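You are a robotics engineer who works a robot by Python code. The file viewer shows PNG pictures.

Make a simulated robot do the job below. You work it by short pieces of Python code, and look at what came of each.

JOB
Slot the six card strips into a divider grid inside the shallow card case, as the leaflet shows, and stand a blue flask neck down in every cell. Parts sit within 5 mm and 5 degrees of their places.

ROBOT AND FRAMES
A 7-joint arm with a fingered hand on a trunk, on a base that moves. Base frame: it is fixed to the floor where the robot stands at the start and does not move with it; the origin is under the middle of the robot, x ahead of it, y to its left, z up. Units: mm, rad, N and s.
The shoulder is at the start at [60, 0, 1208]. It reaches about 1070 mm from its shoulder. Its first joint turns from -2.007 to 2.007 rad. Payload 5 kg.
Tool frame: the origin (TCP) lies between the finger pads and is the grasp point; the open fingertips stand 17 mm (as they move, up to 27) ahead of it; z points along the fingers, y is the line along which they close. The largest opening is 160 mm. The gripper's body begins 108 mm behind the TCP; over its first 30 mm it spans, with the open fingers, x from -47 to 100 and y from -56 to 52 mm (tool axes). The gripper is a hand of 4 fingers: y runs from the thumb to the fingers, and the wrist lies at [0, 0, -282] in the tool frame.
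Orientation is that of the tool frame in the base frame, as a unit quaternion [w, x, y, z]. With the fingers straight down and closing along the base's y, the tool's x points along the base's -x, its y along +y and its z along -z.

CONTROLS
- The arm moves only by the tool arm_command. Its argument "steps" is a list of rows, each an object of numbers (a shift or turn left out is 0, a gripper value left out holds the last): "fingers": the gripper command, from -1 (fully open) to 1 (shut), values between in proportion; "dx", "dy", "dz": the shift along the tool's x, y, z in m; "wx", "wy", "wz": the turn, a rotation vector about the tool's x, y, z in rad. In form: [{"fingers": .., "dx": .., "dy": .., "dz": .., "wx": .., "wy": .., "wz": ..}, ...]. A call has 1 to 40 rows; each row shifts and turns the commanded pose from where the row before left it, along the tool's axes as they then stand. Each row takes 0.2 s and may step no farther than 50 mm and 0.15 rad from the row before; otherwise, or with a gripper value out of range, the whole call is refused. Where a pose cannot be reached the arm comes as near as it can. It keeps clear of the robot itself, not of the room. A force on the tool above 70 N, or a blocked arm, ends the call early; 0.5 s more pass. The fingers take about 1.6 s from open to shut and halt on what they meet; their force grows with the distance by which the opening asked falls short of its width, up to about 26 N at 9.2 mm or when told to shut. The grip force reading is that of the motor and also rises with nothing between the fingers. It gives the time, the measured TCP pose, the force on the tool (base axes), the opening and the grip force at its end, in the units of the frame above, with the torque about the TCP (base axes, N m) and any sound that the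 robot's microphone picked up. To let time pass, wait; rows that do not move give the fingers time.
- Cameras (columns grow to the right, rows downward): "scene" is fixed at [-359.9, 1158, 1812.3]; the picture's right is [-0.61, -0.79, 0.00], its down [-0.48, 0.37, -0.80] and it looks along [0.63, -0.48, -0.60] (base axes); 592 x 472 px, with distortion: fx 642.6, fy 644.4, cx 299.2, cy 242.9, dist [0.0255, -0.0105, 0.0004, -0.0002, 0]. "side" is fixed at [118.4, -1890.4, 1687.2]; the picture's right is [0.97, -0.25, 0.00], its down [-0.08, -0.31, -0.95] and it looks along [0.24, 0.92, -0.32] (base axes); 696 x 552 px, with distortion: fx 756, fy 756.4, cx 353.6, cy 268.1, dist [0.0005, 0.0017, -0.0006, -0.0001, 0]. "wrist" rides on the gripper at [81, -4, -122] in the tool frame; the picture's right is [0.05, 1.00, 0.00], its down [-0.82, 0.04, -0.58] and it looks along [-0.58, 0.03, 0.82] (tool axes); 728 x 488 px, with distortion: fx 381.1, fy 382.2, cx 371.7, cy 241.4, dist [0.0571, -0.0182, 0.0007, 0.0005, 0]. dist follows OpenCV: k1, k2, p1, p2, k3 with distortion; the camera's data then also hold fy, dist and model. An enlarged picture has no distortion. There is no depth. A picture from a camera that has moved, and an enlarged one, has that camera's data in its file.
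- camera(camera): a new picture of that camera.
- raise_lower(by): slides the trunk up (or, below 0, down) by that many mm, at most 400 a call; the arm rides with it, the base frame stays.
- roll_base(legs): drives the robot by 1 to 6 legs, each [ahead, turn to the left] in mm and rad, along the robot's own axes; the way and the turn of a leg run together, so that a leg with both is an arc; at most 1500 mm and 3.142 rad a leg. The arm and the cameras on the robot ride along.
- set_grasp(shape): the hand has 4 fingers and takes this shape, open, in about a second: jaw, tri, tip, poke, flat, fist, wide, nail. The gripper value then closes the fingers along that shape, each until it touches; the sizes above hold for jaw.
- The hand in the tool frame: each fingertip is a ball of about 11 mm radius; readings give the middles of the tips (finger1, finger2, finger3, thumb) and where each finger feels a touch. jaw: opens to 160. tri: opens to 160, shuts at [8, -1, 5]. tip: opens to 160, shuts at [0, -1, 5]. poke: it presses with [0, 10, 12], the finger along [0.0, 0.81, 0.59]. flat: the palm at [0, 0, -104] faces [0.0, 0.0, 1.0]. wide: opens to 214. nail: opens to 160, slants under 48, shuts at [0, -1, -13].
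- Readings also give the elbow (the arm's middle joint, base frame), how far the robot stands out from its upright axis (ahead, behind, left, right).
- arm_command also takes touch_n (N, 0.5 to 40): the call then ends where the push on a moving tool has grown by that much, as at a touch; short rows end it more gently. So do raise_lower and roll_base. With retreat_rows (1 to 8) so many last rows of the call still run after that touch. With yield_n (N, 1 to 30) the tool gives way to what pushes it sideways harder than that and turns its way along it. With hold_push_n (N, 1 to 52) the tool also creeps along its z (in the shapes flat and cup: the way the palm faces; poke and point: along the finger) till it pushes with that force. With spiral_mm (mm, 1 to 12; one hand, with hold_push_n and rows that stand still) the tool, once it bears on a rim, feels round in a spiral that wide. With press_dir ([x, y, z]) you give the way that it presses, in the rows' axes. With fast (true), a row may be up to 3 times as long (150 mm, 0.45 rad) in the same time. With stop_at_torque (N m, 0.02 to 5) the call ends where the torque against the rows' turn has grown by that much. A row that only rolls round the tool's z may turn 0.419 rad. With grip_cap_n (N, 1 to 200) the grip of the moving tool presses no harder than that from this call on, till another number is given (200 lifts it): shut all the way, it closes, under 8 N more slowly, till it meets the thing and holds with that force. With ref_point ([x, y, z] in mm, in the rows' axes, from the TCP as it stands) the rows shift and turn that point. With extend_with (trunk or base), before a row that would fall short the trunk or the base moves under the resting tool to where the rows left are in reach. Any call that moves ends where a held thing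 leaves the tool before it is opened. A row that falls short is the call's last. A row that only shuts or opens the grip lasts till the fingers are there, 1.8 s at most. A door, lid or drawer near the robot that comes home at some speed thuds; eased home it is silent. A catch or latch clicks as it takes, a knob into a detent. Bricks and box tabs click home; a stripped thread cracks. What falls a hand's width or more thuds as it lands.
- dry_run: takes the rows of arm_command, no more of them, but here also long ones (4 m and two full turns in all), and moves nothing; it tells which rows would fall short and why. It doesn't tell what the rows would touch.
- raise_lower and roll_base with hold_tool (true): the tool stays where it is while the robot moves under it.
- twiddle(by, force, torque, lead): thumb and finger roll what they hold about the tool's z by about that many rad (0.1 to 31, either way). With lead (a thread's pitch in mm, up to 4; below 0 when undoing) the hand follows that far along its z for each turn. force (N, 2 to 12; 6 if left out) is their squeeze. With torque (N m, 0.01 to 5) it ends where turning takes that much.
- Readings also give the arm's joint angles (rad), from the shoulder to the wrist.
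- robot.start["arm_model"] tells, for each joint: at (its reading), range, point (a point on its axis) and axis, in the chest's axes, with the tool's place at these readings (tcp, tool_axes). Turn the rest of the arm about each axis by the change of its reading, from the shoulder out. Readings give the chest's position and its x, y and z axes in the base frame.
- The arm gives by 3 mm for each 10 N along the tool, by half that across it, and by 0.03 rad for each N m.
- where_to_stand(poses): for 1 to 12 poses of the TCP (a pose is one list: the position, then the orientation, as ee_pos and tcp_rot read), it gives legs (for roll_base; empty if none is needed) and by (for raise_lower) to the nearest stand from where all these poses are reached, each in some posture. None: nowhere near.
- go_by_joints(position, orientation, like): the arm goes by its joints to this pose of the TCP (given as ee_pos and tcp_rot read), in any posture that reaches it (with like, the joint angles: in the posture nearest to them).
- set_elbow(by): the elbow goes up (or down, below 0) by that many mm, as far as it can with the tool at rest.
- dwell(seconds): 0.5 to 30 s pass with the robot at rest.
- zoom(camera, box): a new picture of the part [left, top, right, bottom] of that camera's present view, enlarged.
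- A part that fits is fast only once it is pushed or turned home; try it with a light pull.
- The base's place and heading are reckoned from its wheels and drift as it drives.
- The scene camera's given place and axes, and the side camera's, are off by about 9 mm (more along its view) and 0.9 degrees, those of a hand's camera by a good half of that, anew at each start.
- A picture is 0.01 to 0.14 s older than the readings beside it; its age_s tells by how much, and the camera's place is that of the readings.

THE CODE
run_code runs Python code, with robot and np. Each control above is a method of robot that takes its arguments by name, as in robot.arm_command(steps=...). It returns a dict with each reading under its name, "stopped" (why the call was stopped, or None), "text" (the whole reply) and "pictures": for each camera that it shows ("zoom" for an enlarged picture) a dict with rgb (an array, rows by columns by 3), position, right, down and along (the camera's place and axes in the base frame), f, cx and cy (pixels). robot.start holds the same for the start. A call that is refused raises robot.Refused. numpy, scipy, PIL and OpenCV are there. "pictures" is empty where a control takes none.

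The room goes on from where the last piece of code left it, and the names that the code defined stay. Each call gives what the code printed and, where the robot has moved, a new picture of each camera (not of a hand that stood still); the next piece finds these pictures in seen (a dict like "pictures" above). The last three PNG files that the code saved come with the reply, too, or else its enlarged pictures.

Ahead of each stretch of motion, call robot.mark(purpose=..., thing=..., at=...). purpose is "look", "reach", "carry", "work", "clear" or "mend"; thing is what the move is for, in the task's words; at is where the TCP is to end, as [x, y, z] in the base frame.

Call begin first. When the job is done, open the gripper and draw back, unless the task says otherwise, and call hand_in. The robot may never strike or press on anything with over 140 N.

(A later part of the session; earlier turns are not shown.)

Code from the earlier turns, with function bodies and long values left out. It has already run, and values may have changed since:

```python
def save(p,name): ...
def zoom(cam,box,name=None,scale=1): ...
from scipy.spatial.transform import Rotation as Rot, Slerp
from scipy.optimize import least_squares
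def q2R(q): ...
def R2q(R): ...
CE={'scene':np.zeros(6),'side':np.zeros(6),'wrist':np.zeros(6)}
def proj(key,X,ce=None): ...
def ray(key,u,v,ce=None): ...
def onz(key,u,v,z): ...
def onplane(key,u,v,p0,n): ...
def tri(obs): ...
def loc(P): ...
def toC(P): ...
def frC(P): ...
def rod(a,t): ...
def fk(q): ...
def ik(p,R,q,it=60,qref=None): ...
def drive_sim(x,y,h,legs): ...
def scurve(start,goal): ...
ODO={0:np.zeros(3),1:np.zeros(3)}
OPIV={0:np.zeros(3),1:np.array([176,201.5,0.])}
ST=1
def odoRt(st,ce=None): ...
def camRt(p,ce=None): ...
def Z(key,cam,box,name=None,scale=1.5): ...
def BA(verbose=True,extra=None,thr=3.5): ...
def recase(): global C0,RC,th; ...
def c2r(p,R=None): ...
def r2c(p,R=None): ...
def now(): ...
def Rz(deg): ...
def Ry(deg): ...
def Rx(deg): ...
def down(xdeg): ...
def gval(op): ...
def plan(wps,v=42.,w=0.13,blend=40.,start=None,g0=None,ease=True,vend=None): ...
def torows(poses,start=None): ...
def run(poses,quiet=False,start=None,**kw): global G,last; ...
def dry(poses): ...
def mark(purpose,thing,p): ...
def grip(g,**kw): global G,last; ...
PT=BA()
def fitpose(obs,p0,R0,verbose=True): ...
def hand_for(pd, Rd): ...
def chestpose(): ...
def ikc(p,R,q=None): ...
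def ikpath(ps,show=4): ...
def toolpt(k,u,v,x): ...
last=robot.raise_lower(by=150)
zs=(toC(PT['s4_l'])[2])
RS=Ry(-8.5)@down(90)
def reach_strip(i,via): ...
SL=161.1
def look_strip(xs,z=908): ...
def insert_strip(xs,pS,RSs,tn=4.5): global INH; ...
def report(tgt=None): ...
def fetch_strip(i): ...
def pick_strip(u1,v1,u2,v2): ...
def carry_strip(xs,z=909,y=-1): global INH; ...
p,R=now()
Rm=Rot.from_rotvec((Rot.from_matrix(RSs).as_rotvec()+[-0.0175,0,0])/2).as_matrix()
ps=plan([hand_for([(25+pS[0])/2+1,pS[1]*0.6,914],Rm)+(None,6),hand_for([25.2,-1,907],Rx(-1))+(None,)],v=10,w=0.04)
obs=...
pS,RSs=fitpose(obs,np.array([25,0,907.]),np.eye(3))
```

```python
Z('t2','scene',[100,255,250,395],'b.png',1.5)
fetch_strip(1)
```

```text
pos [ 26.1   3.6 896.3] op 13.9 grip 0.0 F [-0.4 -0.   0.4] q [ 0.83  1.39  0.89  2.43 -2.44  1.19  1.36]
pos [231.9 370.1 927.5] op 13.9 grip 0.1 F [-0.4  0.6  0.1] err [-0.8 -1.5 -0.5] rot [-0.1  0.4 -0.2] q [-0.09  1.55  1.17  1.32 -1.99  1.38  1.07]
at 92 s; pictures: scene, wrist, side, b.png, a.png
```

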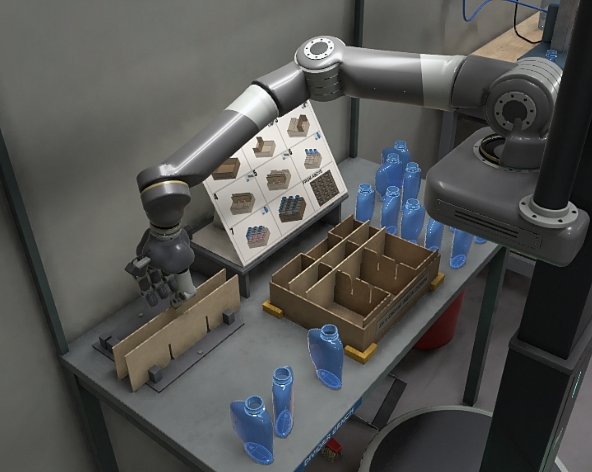

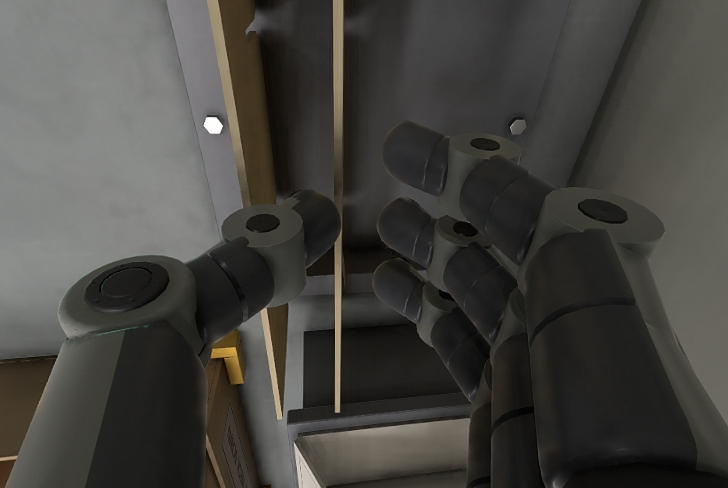

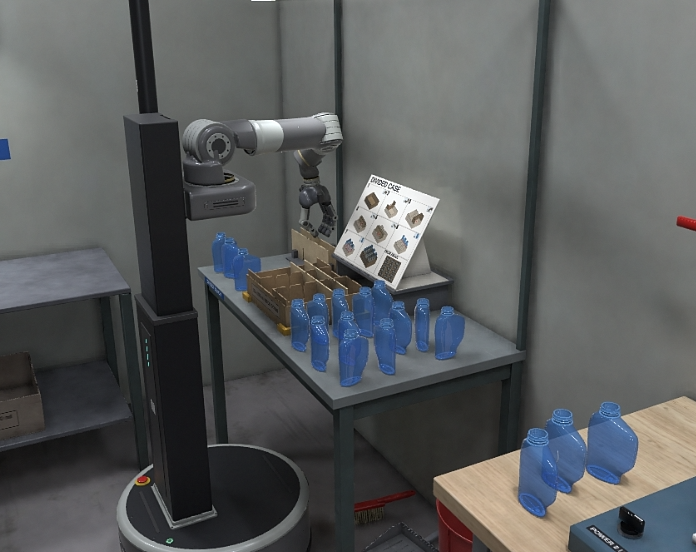

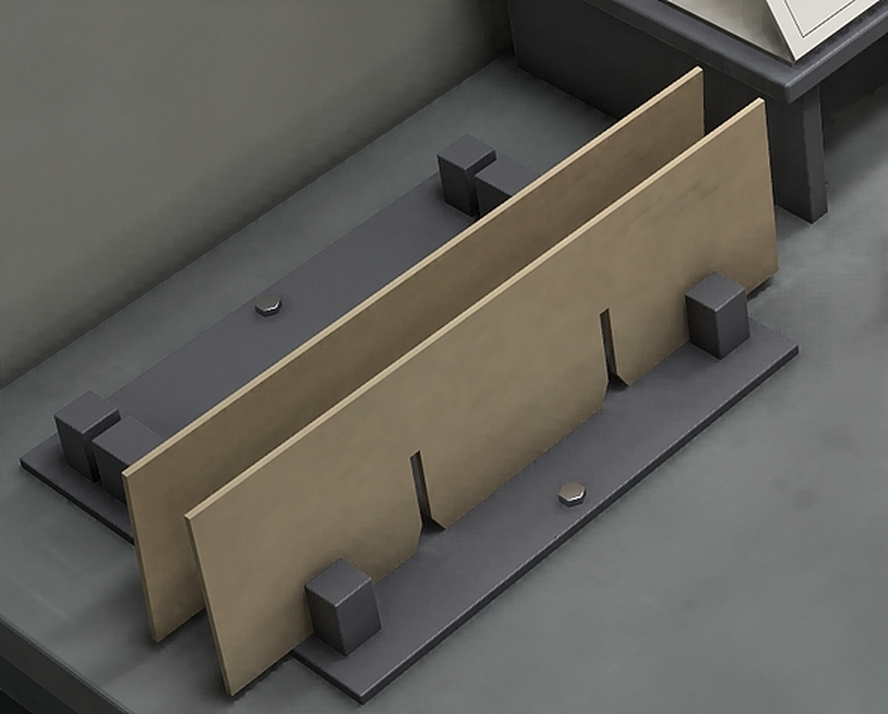

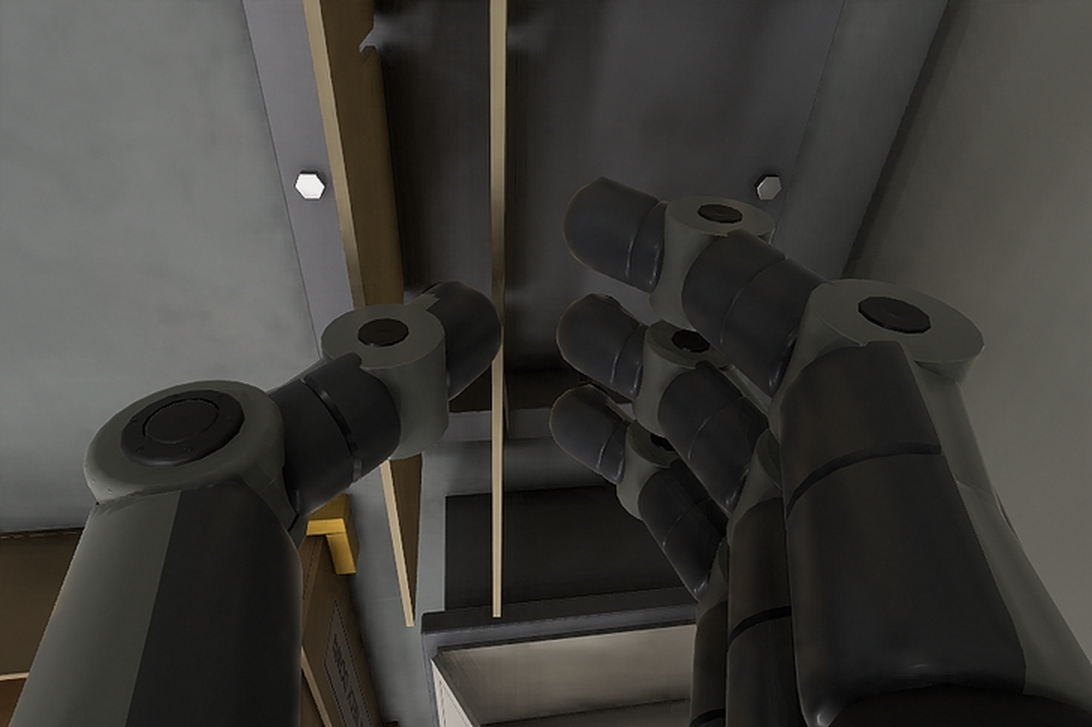

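```python
def pick_strip(u1,v1,u2,v2,off=3.0):
    e1,e2=toC(onz('w8',u1,v1,zs)),toC(onz('w8',u2,v2,zs)); print(e1,e2)
    xs=e1[0]+(e2[0]-e1[0])*(370-e1[1])/(e2[1]-e1[1]); yaw=np.degrees(np.arctan2(-(e2[0]-e1[0]),e2[1]-e1[1]))
    p,R=now(); Rg=Rz(yaw)@RS
    run(plan([([xs+off,e1[1]+161.5,p[2]-10],Rg,None,4),([xs+off,e1[1]+162,900],Rg,None)],v=10,ease=False),touch_n=4)
    if last['stopped']: return False
    grip(1,grip_cap_n=20); return True
if pick_strip(497,616,498,0):
    mark('carry','flat card strip',[-25,0,898])
    p,R=now(); run(plan([(p+[2,0,122],None,None)],v=34))
    b0=np.array(last['robot x, y, heading'])
    last=robot.roll_base(legs=[[-125,0]]); report(); print(last['robot x, y, heading'])
    def newstation():
        global ST
        Ro,to=odoRt(ST); b=np.r_[last['robot x, y, heading'][:2],0]; o=ODO[ST].copy()
        ST+=1; OPIV[ST]=b; ODO[ST]=np.r_[(Ro@b+to-b)[:2],o[2]]
    newstation()
    Z('t2','scene',[135,195,285,365],'a.png',2)
    Z('w9','wrist',[0,0,728,488],'b.png',2)
```

```text
[224.65 213.88 906.5 ] [224.85 443.67 906.5 ]
pos [229.4 377.3 901.9] op 14.0 grip 0.0 F [-0.4  0.2 -0.1] err [1.6 1.4 1.9] rot [ 0.3 -0.1  0.3] q [-0.11  1.6   1.16  1.3  -2.03  1.35  1.08]
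pos [229.3 377.2 902.1] op 0.0 grip 20.0 F [-0.5 -0.2 -0.4] q [-0.11  1.6   1.16  1.3  -2.03  1.35  1.09] touch: [[29.7, 1.3, 5.3], [0.8, 0.7, 4.4], [-30.1, 1.0, 4.8], [-0.1, -2.3, 5.1]]
pos [ 230.8  377.  1023.8] op 0.0 grip 20.1 F [-0.3 -0.  -0.5] err [-0.5 -0.2 -0.3] rot [ 0.1 -0.1  0. ] q [-0.06  1.41  1.25  1.4  -1.94  1.5   1.02] touch: [[29.5, 2.1, 5.2], [-0.3, 0.6, 5.1], [-30.3, 0.7, 4.3], [-0.6, -1.7, 4.5]]
pos [ 104.1  377.8 1023.7] op 0.0 grip 20.0 F [-1.1 -0.2  0. ] q [-0.07  1.41  1.25  1.4  -1.94  1.5   1.02] touch: [[29.7, 2.5, 4.9], [-0.1, 1.3, 4.9], [-30.7, 0.4, 4.7], [0.4, -2.3, 5.5]]
[51.3, 167.9, 0.264]
at 98 s; pictures: scene, wrist, side, a.png, b.png
```

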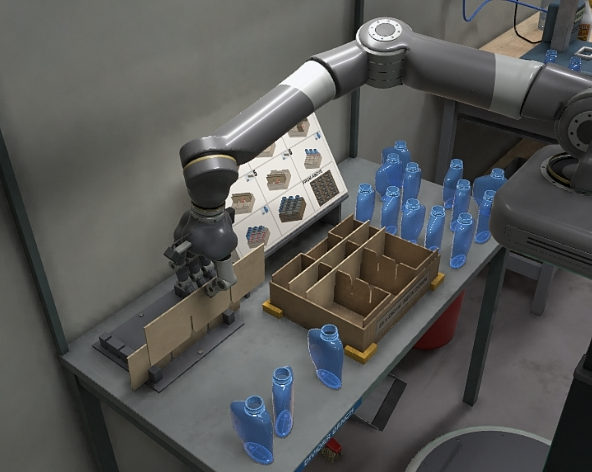

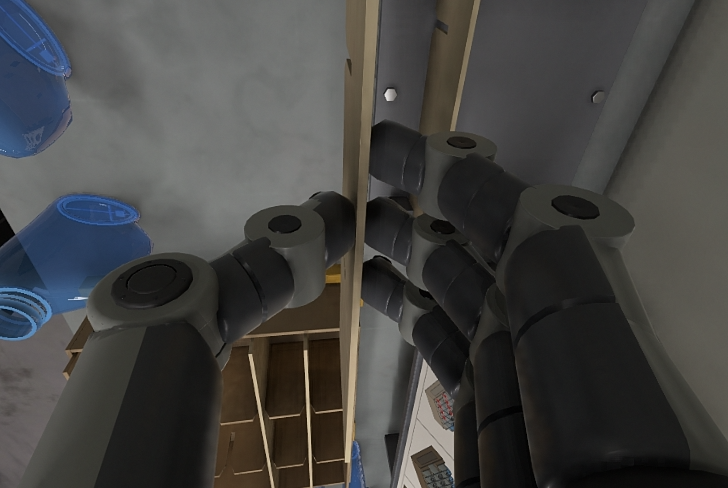

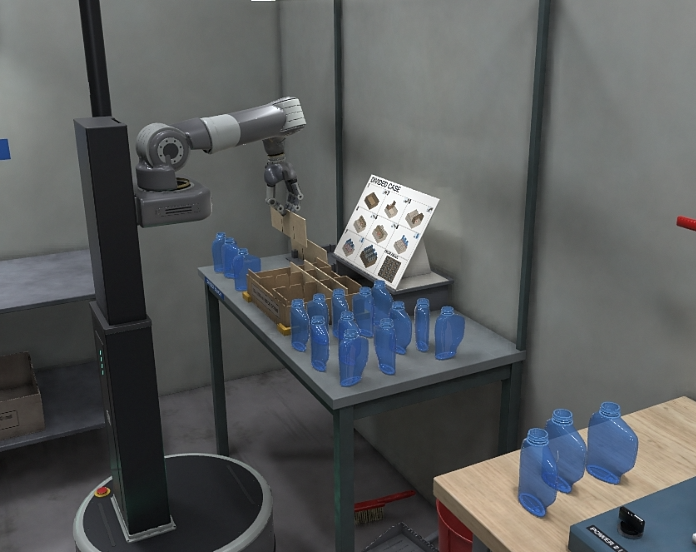

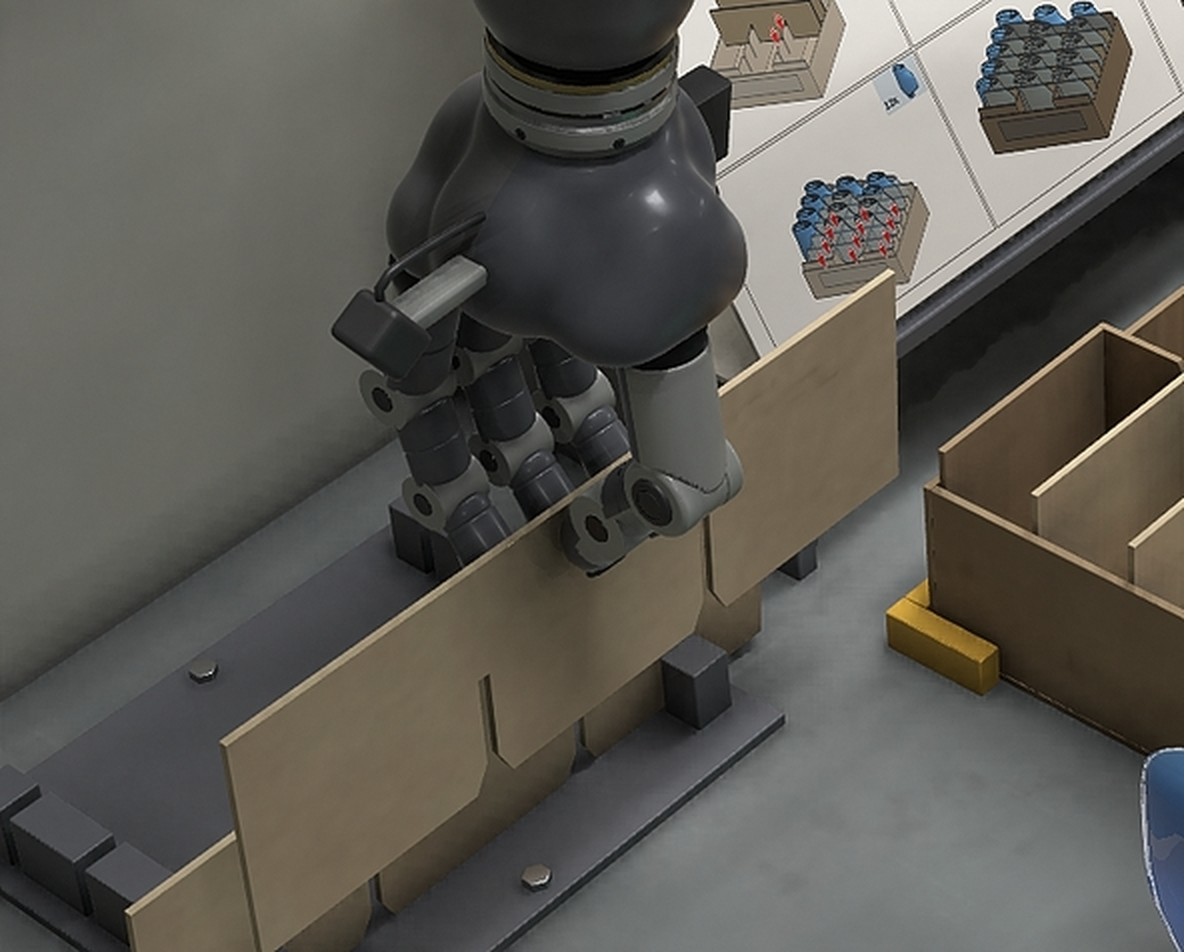

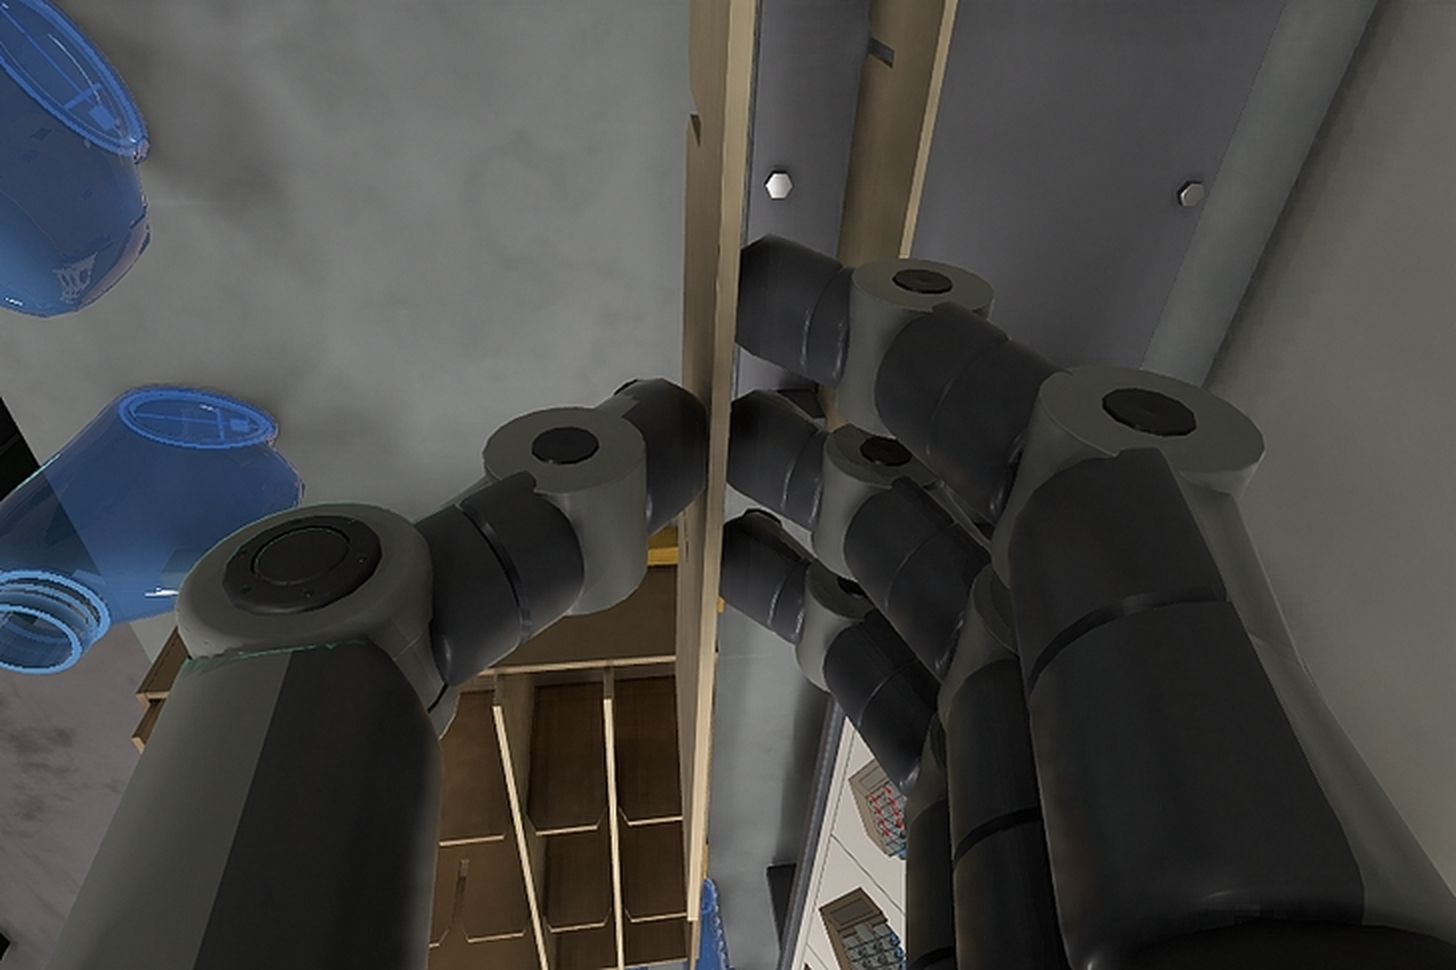

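```python
def fitodo(obs):
    def f(x):
        ce=dict(CE); ce[('o',ST)]=x
        return np.concatenate([proj(k,P,ce)-[u,v] for k,u,v,P in obs])
    s=least_squares(f,ODO[ST],x_scale=[1,1,.005],loss='soft_l1',f_scale=3); print('odo',ODO[ST],'->',s.x[:2],np.degrees(s.x[2]),f(s.x).round(0)); ODO[ST]=s.x
PT['bolt2']=onz('t2',204,668,PT['bolt'][2])
fitodo([('w9',779,185,PT['bolt']),('w9',1190,194,PT['bolt2']),('w9',136,694,PT['cFL']),('w9',498,707,frC([25,161,904])),('w9',608,700,frC([74.5,161,904]))])
p,R=now(); INH=(np.array([-6.5,-12.3,94.5]),RS.T@Rz(-0.5)); print(p,p+R@INH[0])
ps=plan([hand_for([45,200,933],np.eye(3))+(None,100),hand_for([-24,9,930],Rx(-0.5))+(None,22),hand_for([-24.3,-1,910],Rx(-1))+(None,)]); ikpath(ps,6)
run(ps)
Z('a1','scene',[290,195,440,325],'a.png',2)
Z('a2','side',[238,222,354,322],'b.png',1.5)
for k in ['a1','a2']: print([(m,proj(k,frC(np.array([-24.3,-1,910])+Rx(-1)@m)).round(0).tolist()) for m in [(-1.5,SL,100),(-1.5,SL,0),(-1.5,-SL,100),(-1.5,-SL,0)]])
```

```text
odo [ 0.96  0.65 -0.02] -> [0.6  0.53] -1.391870023150924 [-0. -2.  4.  1.  1.  1. -2.  3. -2.  1.]
[ 104.03  377.33 1023.7 ] [106.07 371.24 928.4 ]
0 [ 100.  365. 1024.] [-0.03  1.4   1.25  1.45 -1.95  1.49  1.03] 0.0
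6 [  23.  151. 1027.] [ 0.53  1.29  1.28  2.11 -2.02  1.39  1.18] 0.0
11 [ -26.    7. 1005.] [ 0.91  1.24  1.21  2.38 -2.11  1.28  1.13] 0.0
pos [ -27.2    5.1 1005.3] op 0.0 grip 19.7 F [ 0.3  0.  -0.2] err [-1.  -2.   0.1] rot [ 0.2 -0.1  0.1] q [ 0.91  1.24  1.21  2.38 -2.11  1.27  1.13] touch: [[29.4, 1.7, 5.0], [0.3, 0.8, 4.6], [-30.1, 1.1, 5.6], [0.1, -2.3, 4.6]]
[((-1.5, 161.1, 100), [304.0, 503.0]), ((-1.5, 161.1, 0), [303.0, 771.0]), ((-1.5, -161.1, 100), [895.0, 6.0]), ((-1.5, -161.1, 0), [872.0, 258.0])]
[((-1.5, 161.1, 100), [348.0, 100.0]), ((-1.5, 161.1, 0), [360.0, 340.0]), ((-1.5, -161.1, 100), [688.0, 306.0]), ((-1.5, -161.1, 0), [697.0, 572.0])]
at 101 s; pictures: scene, wrist, side, a.png, b.png
```

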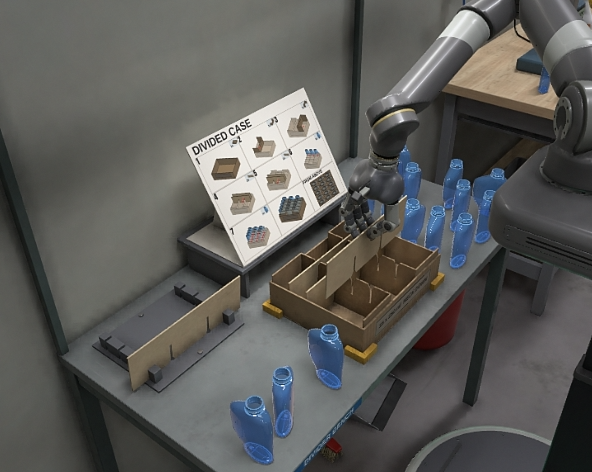

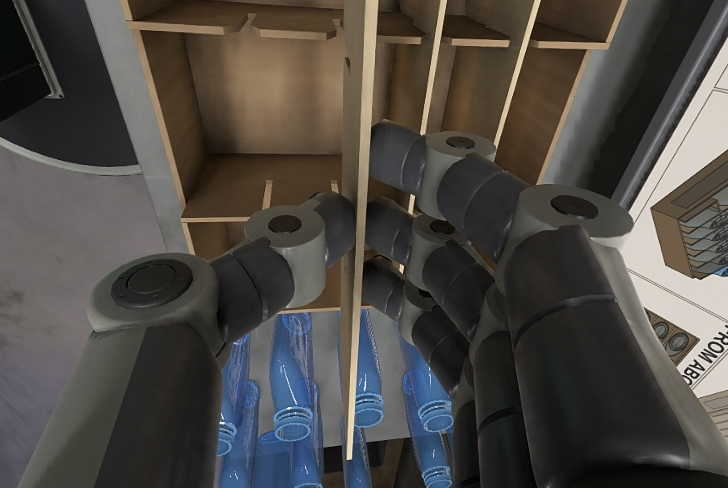

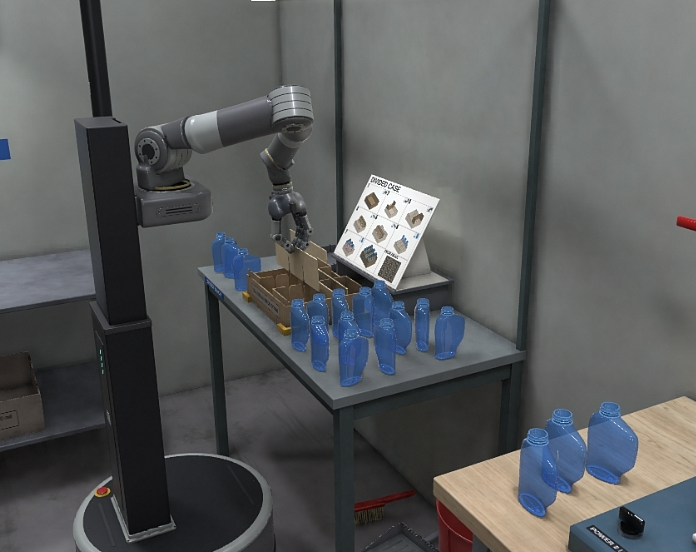

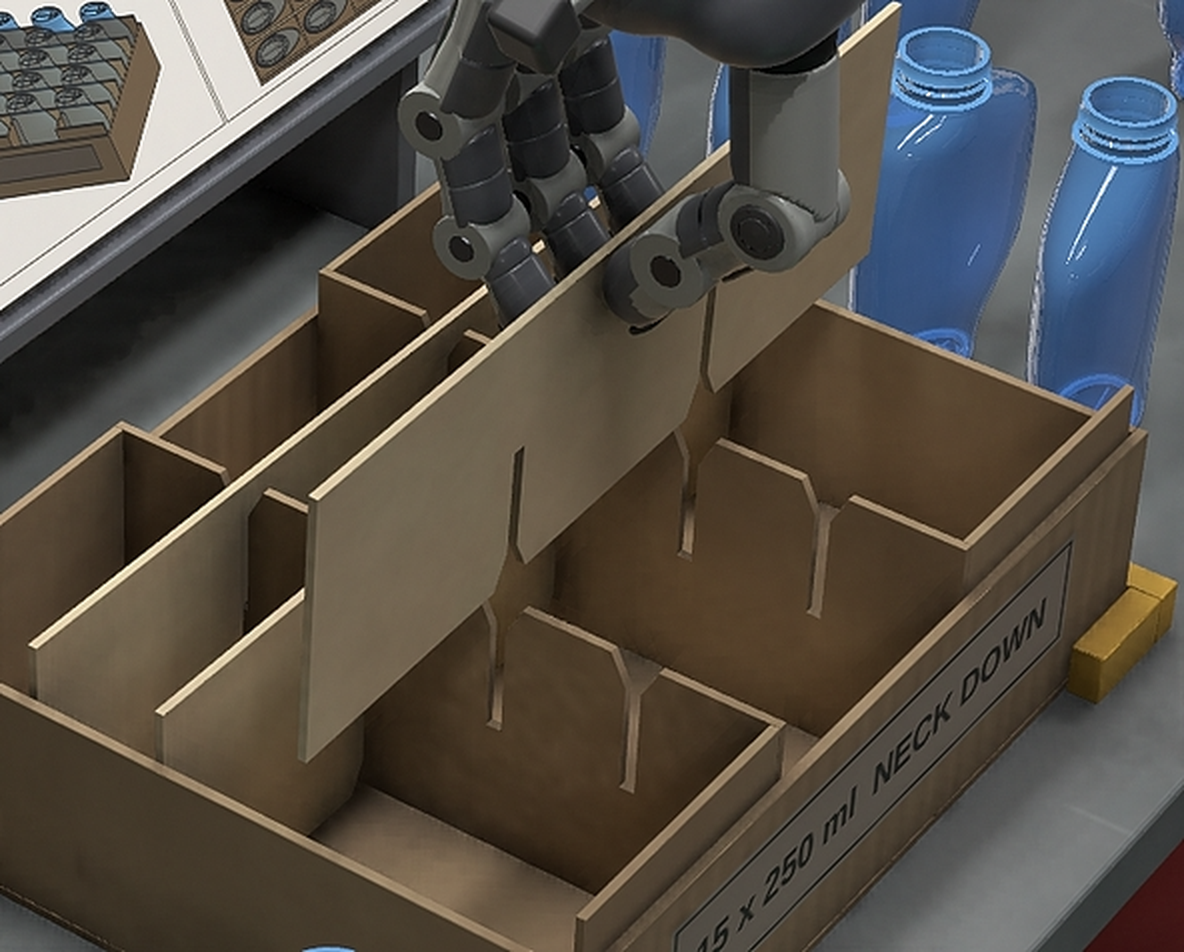

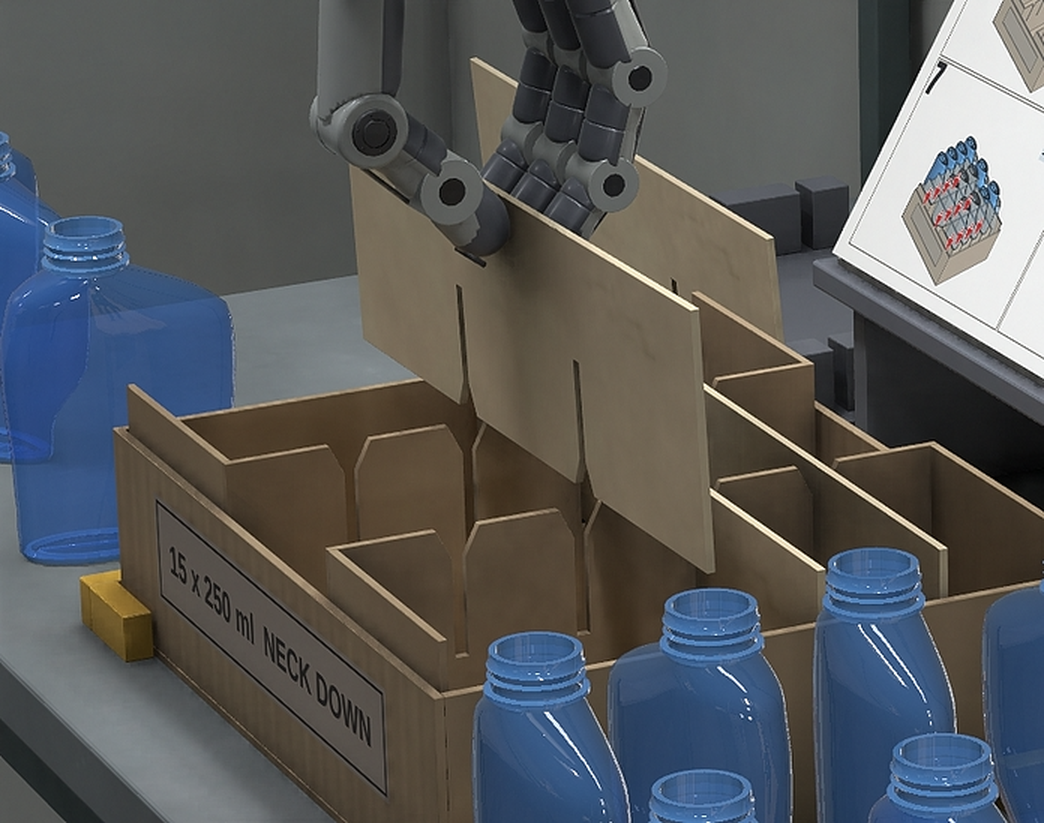

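```python
obs=[('a1',317,502,(-1.5,SL,100)),('a1',307,764,(-1.5,SL,0)),('a1',901,7,(-1.5,-SL,100)),('a1',868,253,(-1.5,-SL,0)),
('a2',691,309,(-1.5,-SL,100)),('a2',708,573,(-1.5,-SL,0)),('a2',363,338,(-1.5,SL,0)),('a1',520,449,(-1.5,54.5,50.5)),('a2',459,286,(-1.5,54.5,50.5)),('a2',576,361,(-1.5,-54.5,50.5))]
pS,RSs=fitpose(obs,np.array([-24,0,910.]),np.eye(3))
print('slots',toC(tri([('a1',495,724),('a2',583,632-110)])) if 0 else '',toC(tri([('a1',685,555),('a2',583,633)])))
insert_strip(-24.5,pS,RSs)
```

```text
fit p [-22.53  -3.16 910.41] rot [-0.73 -2.04  0.49] res [ 1. -2. -1. -0. -1. -3. -0.  0. -1.  0. -1. -0. -0.  1. -1.  2. -0.  1. -1.  1.]
slots  [-24.55 -54.57 852.82]
pos [-26.1   8.  898.5] op 0.0 grip 20.7 F [0.7 0.9 1.6] err [-0.4  1.1  2.1] rot [-0.3  0.1 -0.2] q [ 0.82  1.42  0.99  2.25 -2.3   1.2   1.2 ] STOPPED: stopped in row 17: the force on the tool changed by as much as was asked; the commanded pose now lies on the r touch: [[29.7, 1.3, 4.7], [-0.1, 1.2, 4.9], [-29.7, 0.1, 5.3], [-0.1, -2.3, 4.9]]
strip at [-25.13   0.4  803.44] [0.02, 0.03, 0.01]
at 106 s; pictures: scene, wrist, side
```

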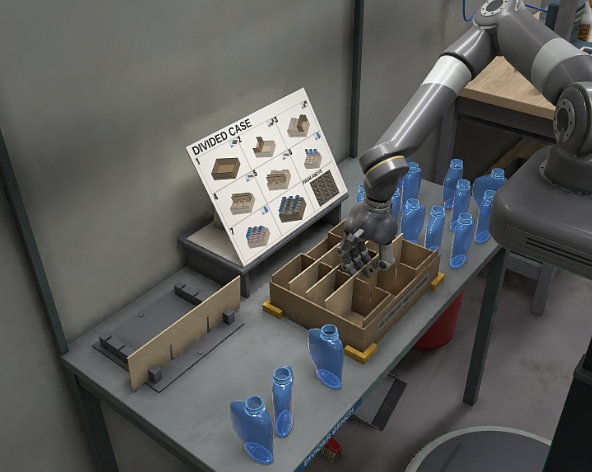

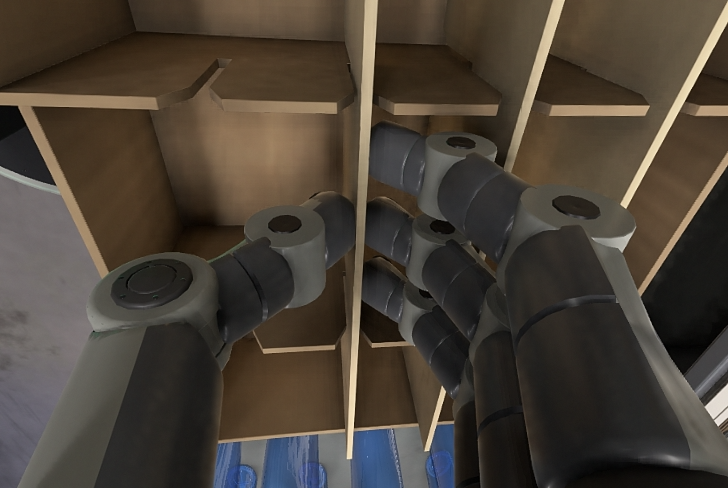

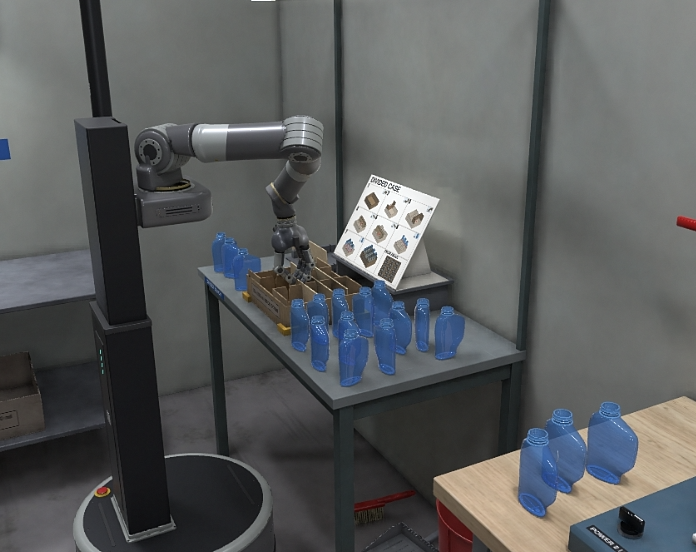

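```python
INH_S=INH
Z('t2','scene',[100,255,250,395],None,1.5)
fetch_strip(0)
```

```text
pos [-25.9   8.1 898.2] op 14.8 grip 0.0 F [-0.2  0.9 -1. ] q [ 0.82  1.42  0.99  2.25 -2.3   1.2   1.2 ]
pos [188.3 371.9 930.1] op 15.0 grip 0.0 F [-0.2  0.5  0. ] err [0.5 0.5 2.1] rot [0.1 0.1 0. ] q [-0.17  1.6   1.2   0.99 -1.93  1.41  0.79]
at 111 s; pictures: scene, wrist, side, a.png
```

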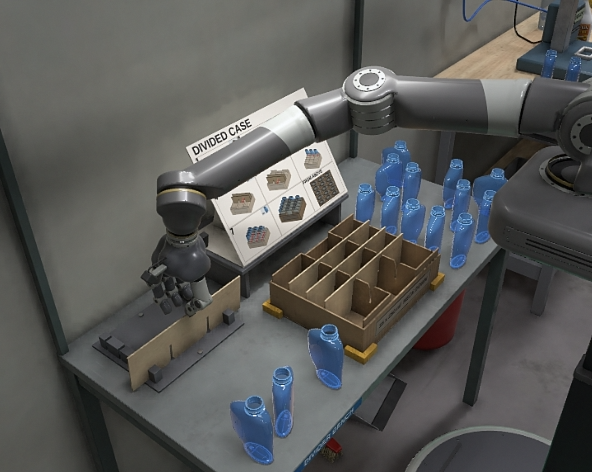

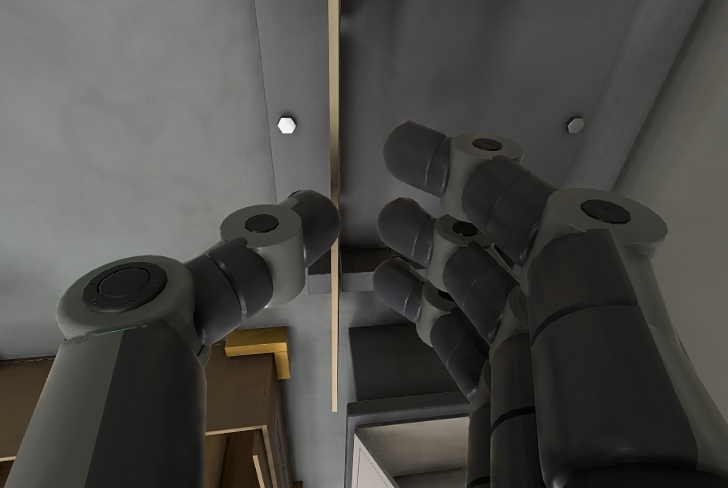

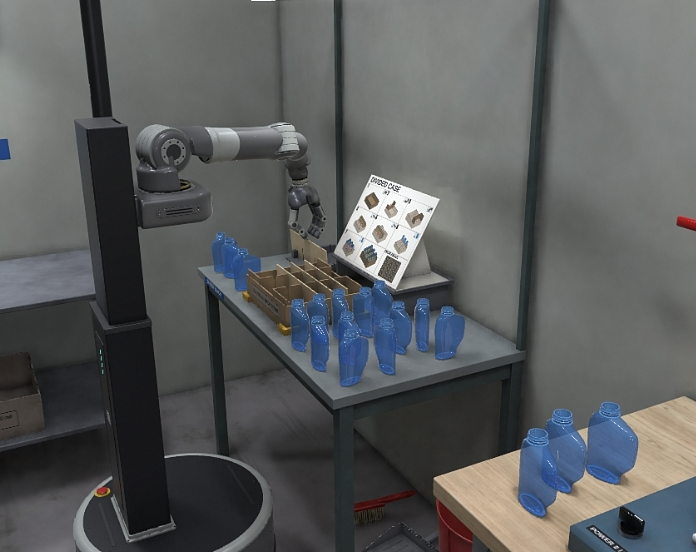

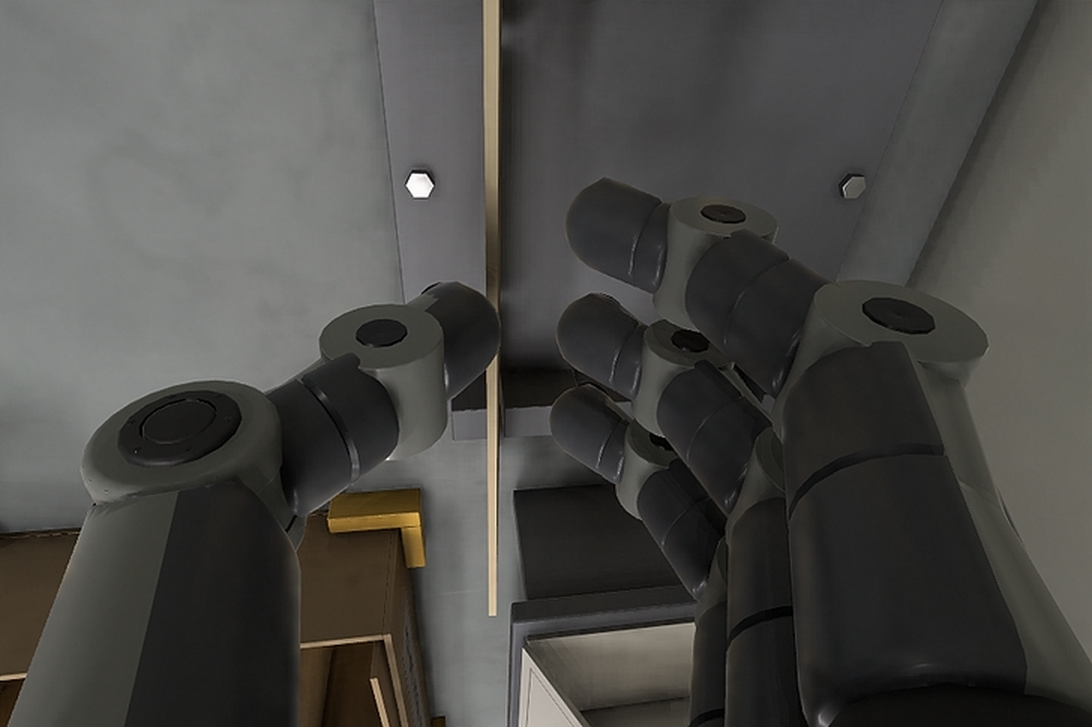

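```python
if pick_strip(492,615,491,0,off=2.5):
    INH=INH_S; p,R=now(); q0=p+R@INH[0]
    ps=plan([(p+[2,0,122],R,None,14),hand_for([50,330,935],np.eye(3))+(None,110),hand_for([-73,9,935],Rx(-0.5))+(None,25),hand_for([-73.6,-1,910],Rx(-1))+(None,)]); ikpath(ps,6)
    mark('carry','flat card strip',[-74,0,898])
    run(ps)
    Z('a1','scene',[303,198,453,328],'a.png',2)
    Z('a2','side',[226,222,342,322],'b.png',1.5)
    for k in ['a1','a2']: print([(m,proj(k,frC(np.array([-73.6,-1,910])+Rx(-1)@m)).round(0).tolist()) for m in [(-1.5,SL,100),(-1.5,SL,0),(-1.5,-SL,100),(-1.5,-SL,0)]])
```

```text
[179.36 211.85 906.5 ] [179.64 443.55 906.5 ]
pos [181.3 372.9 899.8] op 15.0 grip 0.0 F [0.4 1.  0.7] err [-0.8 -1.  -0.2] rot [ 0.2 -0.  -0. ] q [-0.18  1.64  1.18  0.97 -1.94  1.36  0.82]
pos [181.4 372.9 899.6] op 0.0 grip 20.2 F [-0.3  0.5 -0.1] q [-0.18  1.64  1.18  0.98 -1.94  1.36  0.82] touch: [[30.2, 1.3, 4.6], [-0.2, 1.2, 5.7], [-29.4, 0.5, 6.0], [-0.1, -3.7, 4.7]]
0 [182. 373. 913.] [-0.17  1.62  1.19  1.   -1.93  1.37  0.82] 0.0
6 [  65.  330. 1029.] [ 0.07  1.37  1.27  1.62 -1.93  1.49  1.1 ] 0.0
12 [ -38.  111. 1030.] [ 0.65  1.25  1.3   2.3  -2.02  1.39  1.25] 0.0
16 [ -75.    8. 1005.] [ 0.94  1.22  1.22  2.48 -2.12  1.29  1.2 ] 0.0
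pos [ -74.     9.4 1004.6] op 0.1 grip 19.8 F [-0.1  0.2 -0.7] err [ 0.8  1.6 -0.4] rot [ 0.3  0.  -0. ] q [ 0.93  1.24  1.2   2.48 -2.14  1.29  1.22] touch: [[29.2, 1.9, 5.4], [0.3, 1.1, 4.5], [-30.0, -0.5, 4.9], [-0.2, -1.6, 3.7]]
[((-1.5, 161.1, 100), [353.0, 548.0]), ((-1.5, 161.1, 0), [346.0, 818.0]), ((-1.5, -161.1, 100), [935.0, 33.0]), ((-1.5, -161.1, 0), [907.0, 288.0])]
[((-1.5, 161.1, 100), [331.0, 117.0]), ((-1.5, 161.1, 0), [344.0, 359.0]), ((-1.5, -161.1, 100), [659.0, 326.0]), ((-1.5, -161.1, 0), [670.0, 595.0])]
at 118 s; pictures: scene, wrist, side, a.png, b.png
```

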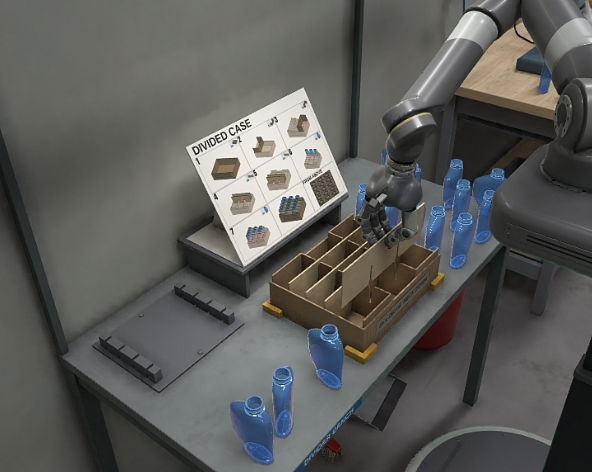

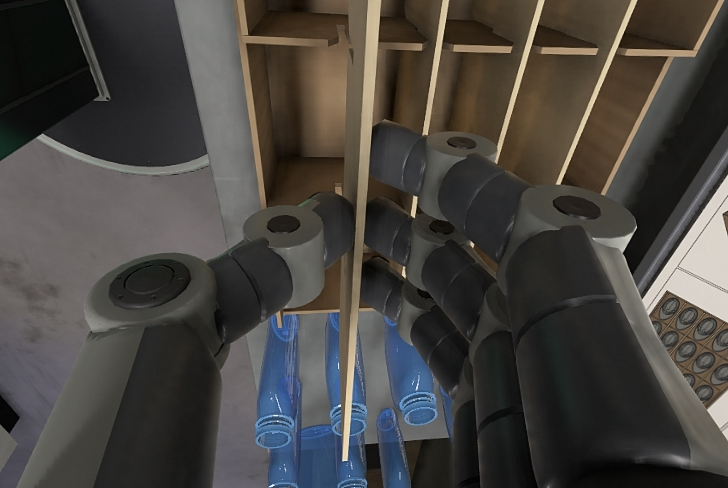

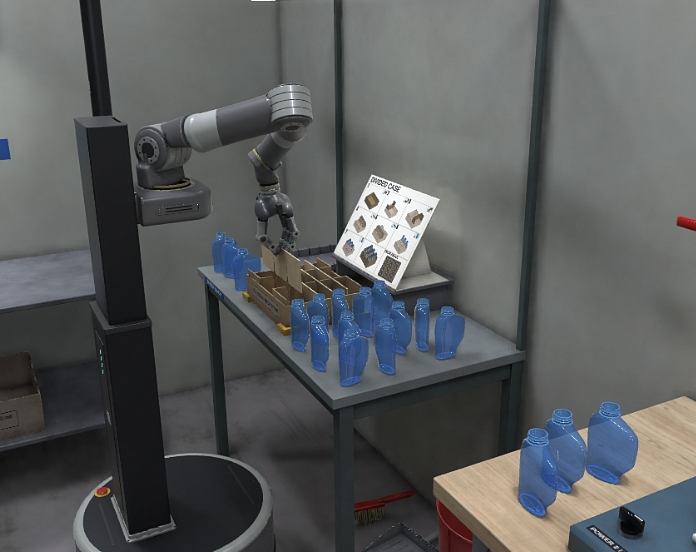

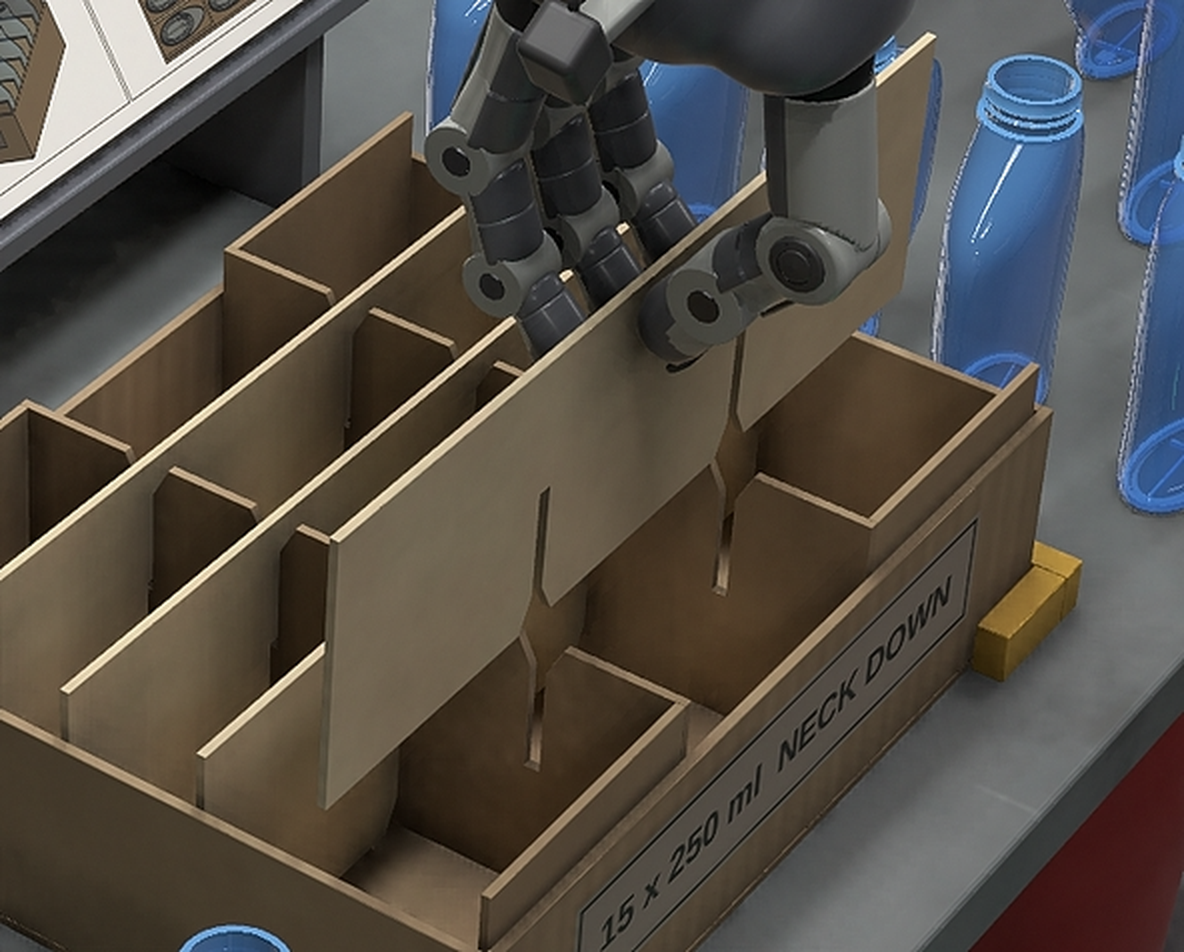

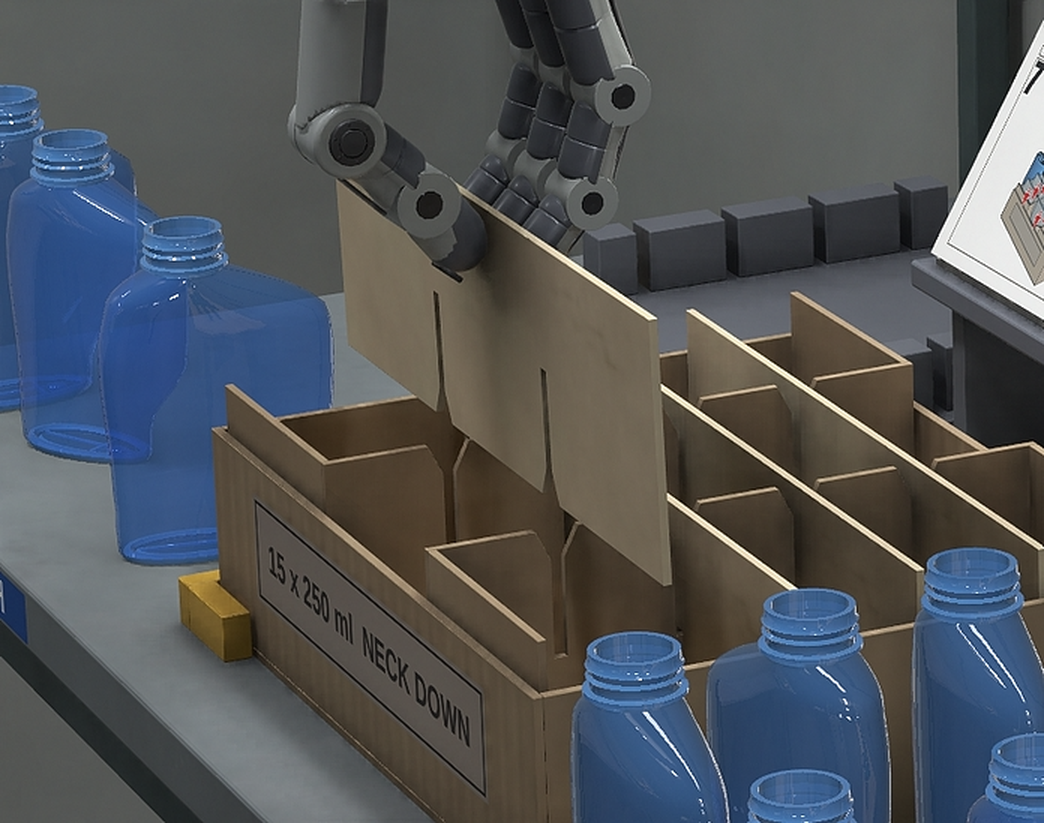

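```python
obs=[('a1',337,544,(-1.5,SL,100)),('a1',327,810,(-1.5,SL,0)),('a1',936,38,(-1.5,-SL,100)),('a1',901,286,(-1.5,-SL,0)),
('a2',650,322,(-1.5,-SL,100)),('a2',665,585,(-1.5,-SL,0)),('a2',349,346,(-1.5,SL,0)),('a1',546,490,(-1.5,54.5,50.5)),('a2',436,293,(-1.5,54.5,50.5)),('a2',543,370,(-1.5,-54.5,50.5))]
pS,RSs=fitpose(obs,np.array([-74,0,910.]),np.eye(3))
print('slot',toC(tri([('a1',720,593),('a2',560,656)])))
insert_strip(-73.9,pS,RSs)
Z('a1','scene',[260,205,450,365],'a.png',1.5)
```

```text
fit p [-71.62   3.23 912.9 ] rot [-0.77 -1.26 -0.71] res [ 3. -2. -1.  1. -0. -3. -0.  2. -1. -3. -0.  0.  0. -0. -1.  1.  1.  1.  1.  1.]
slot [-74.27 -54.26 852.48]
pos [-74.7   5.6 897. ] op 0.1 grip 19.3 F [-0.2 -1.2  0.7] err [-0.4  0.9  3.9] rot [-0.3 -0.1  0.1] q [ 0.84  1.42  0.93  2.36 -2.38  1.21  1.29] STOPPED: stopped in row 17: the force on the tool changed by as much as was asked; the commanded pose now lies on the r touch: [[30.9, 1.9, 5.4], [-0.3, 1.4, 4.8], [-29.8, 0.2, 5.1], [0.0, -1.5, 4.3]]
strip at [-74.08   0.32 805.22] [0.06, -0.03, 0.01]
at 123 s; pictures: scene, wrist, side, a.png
```

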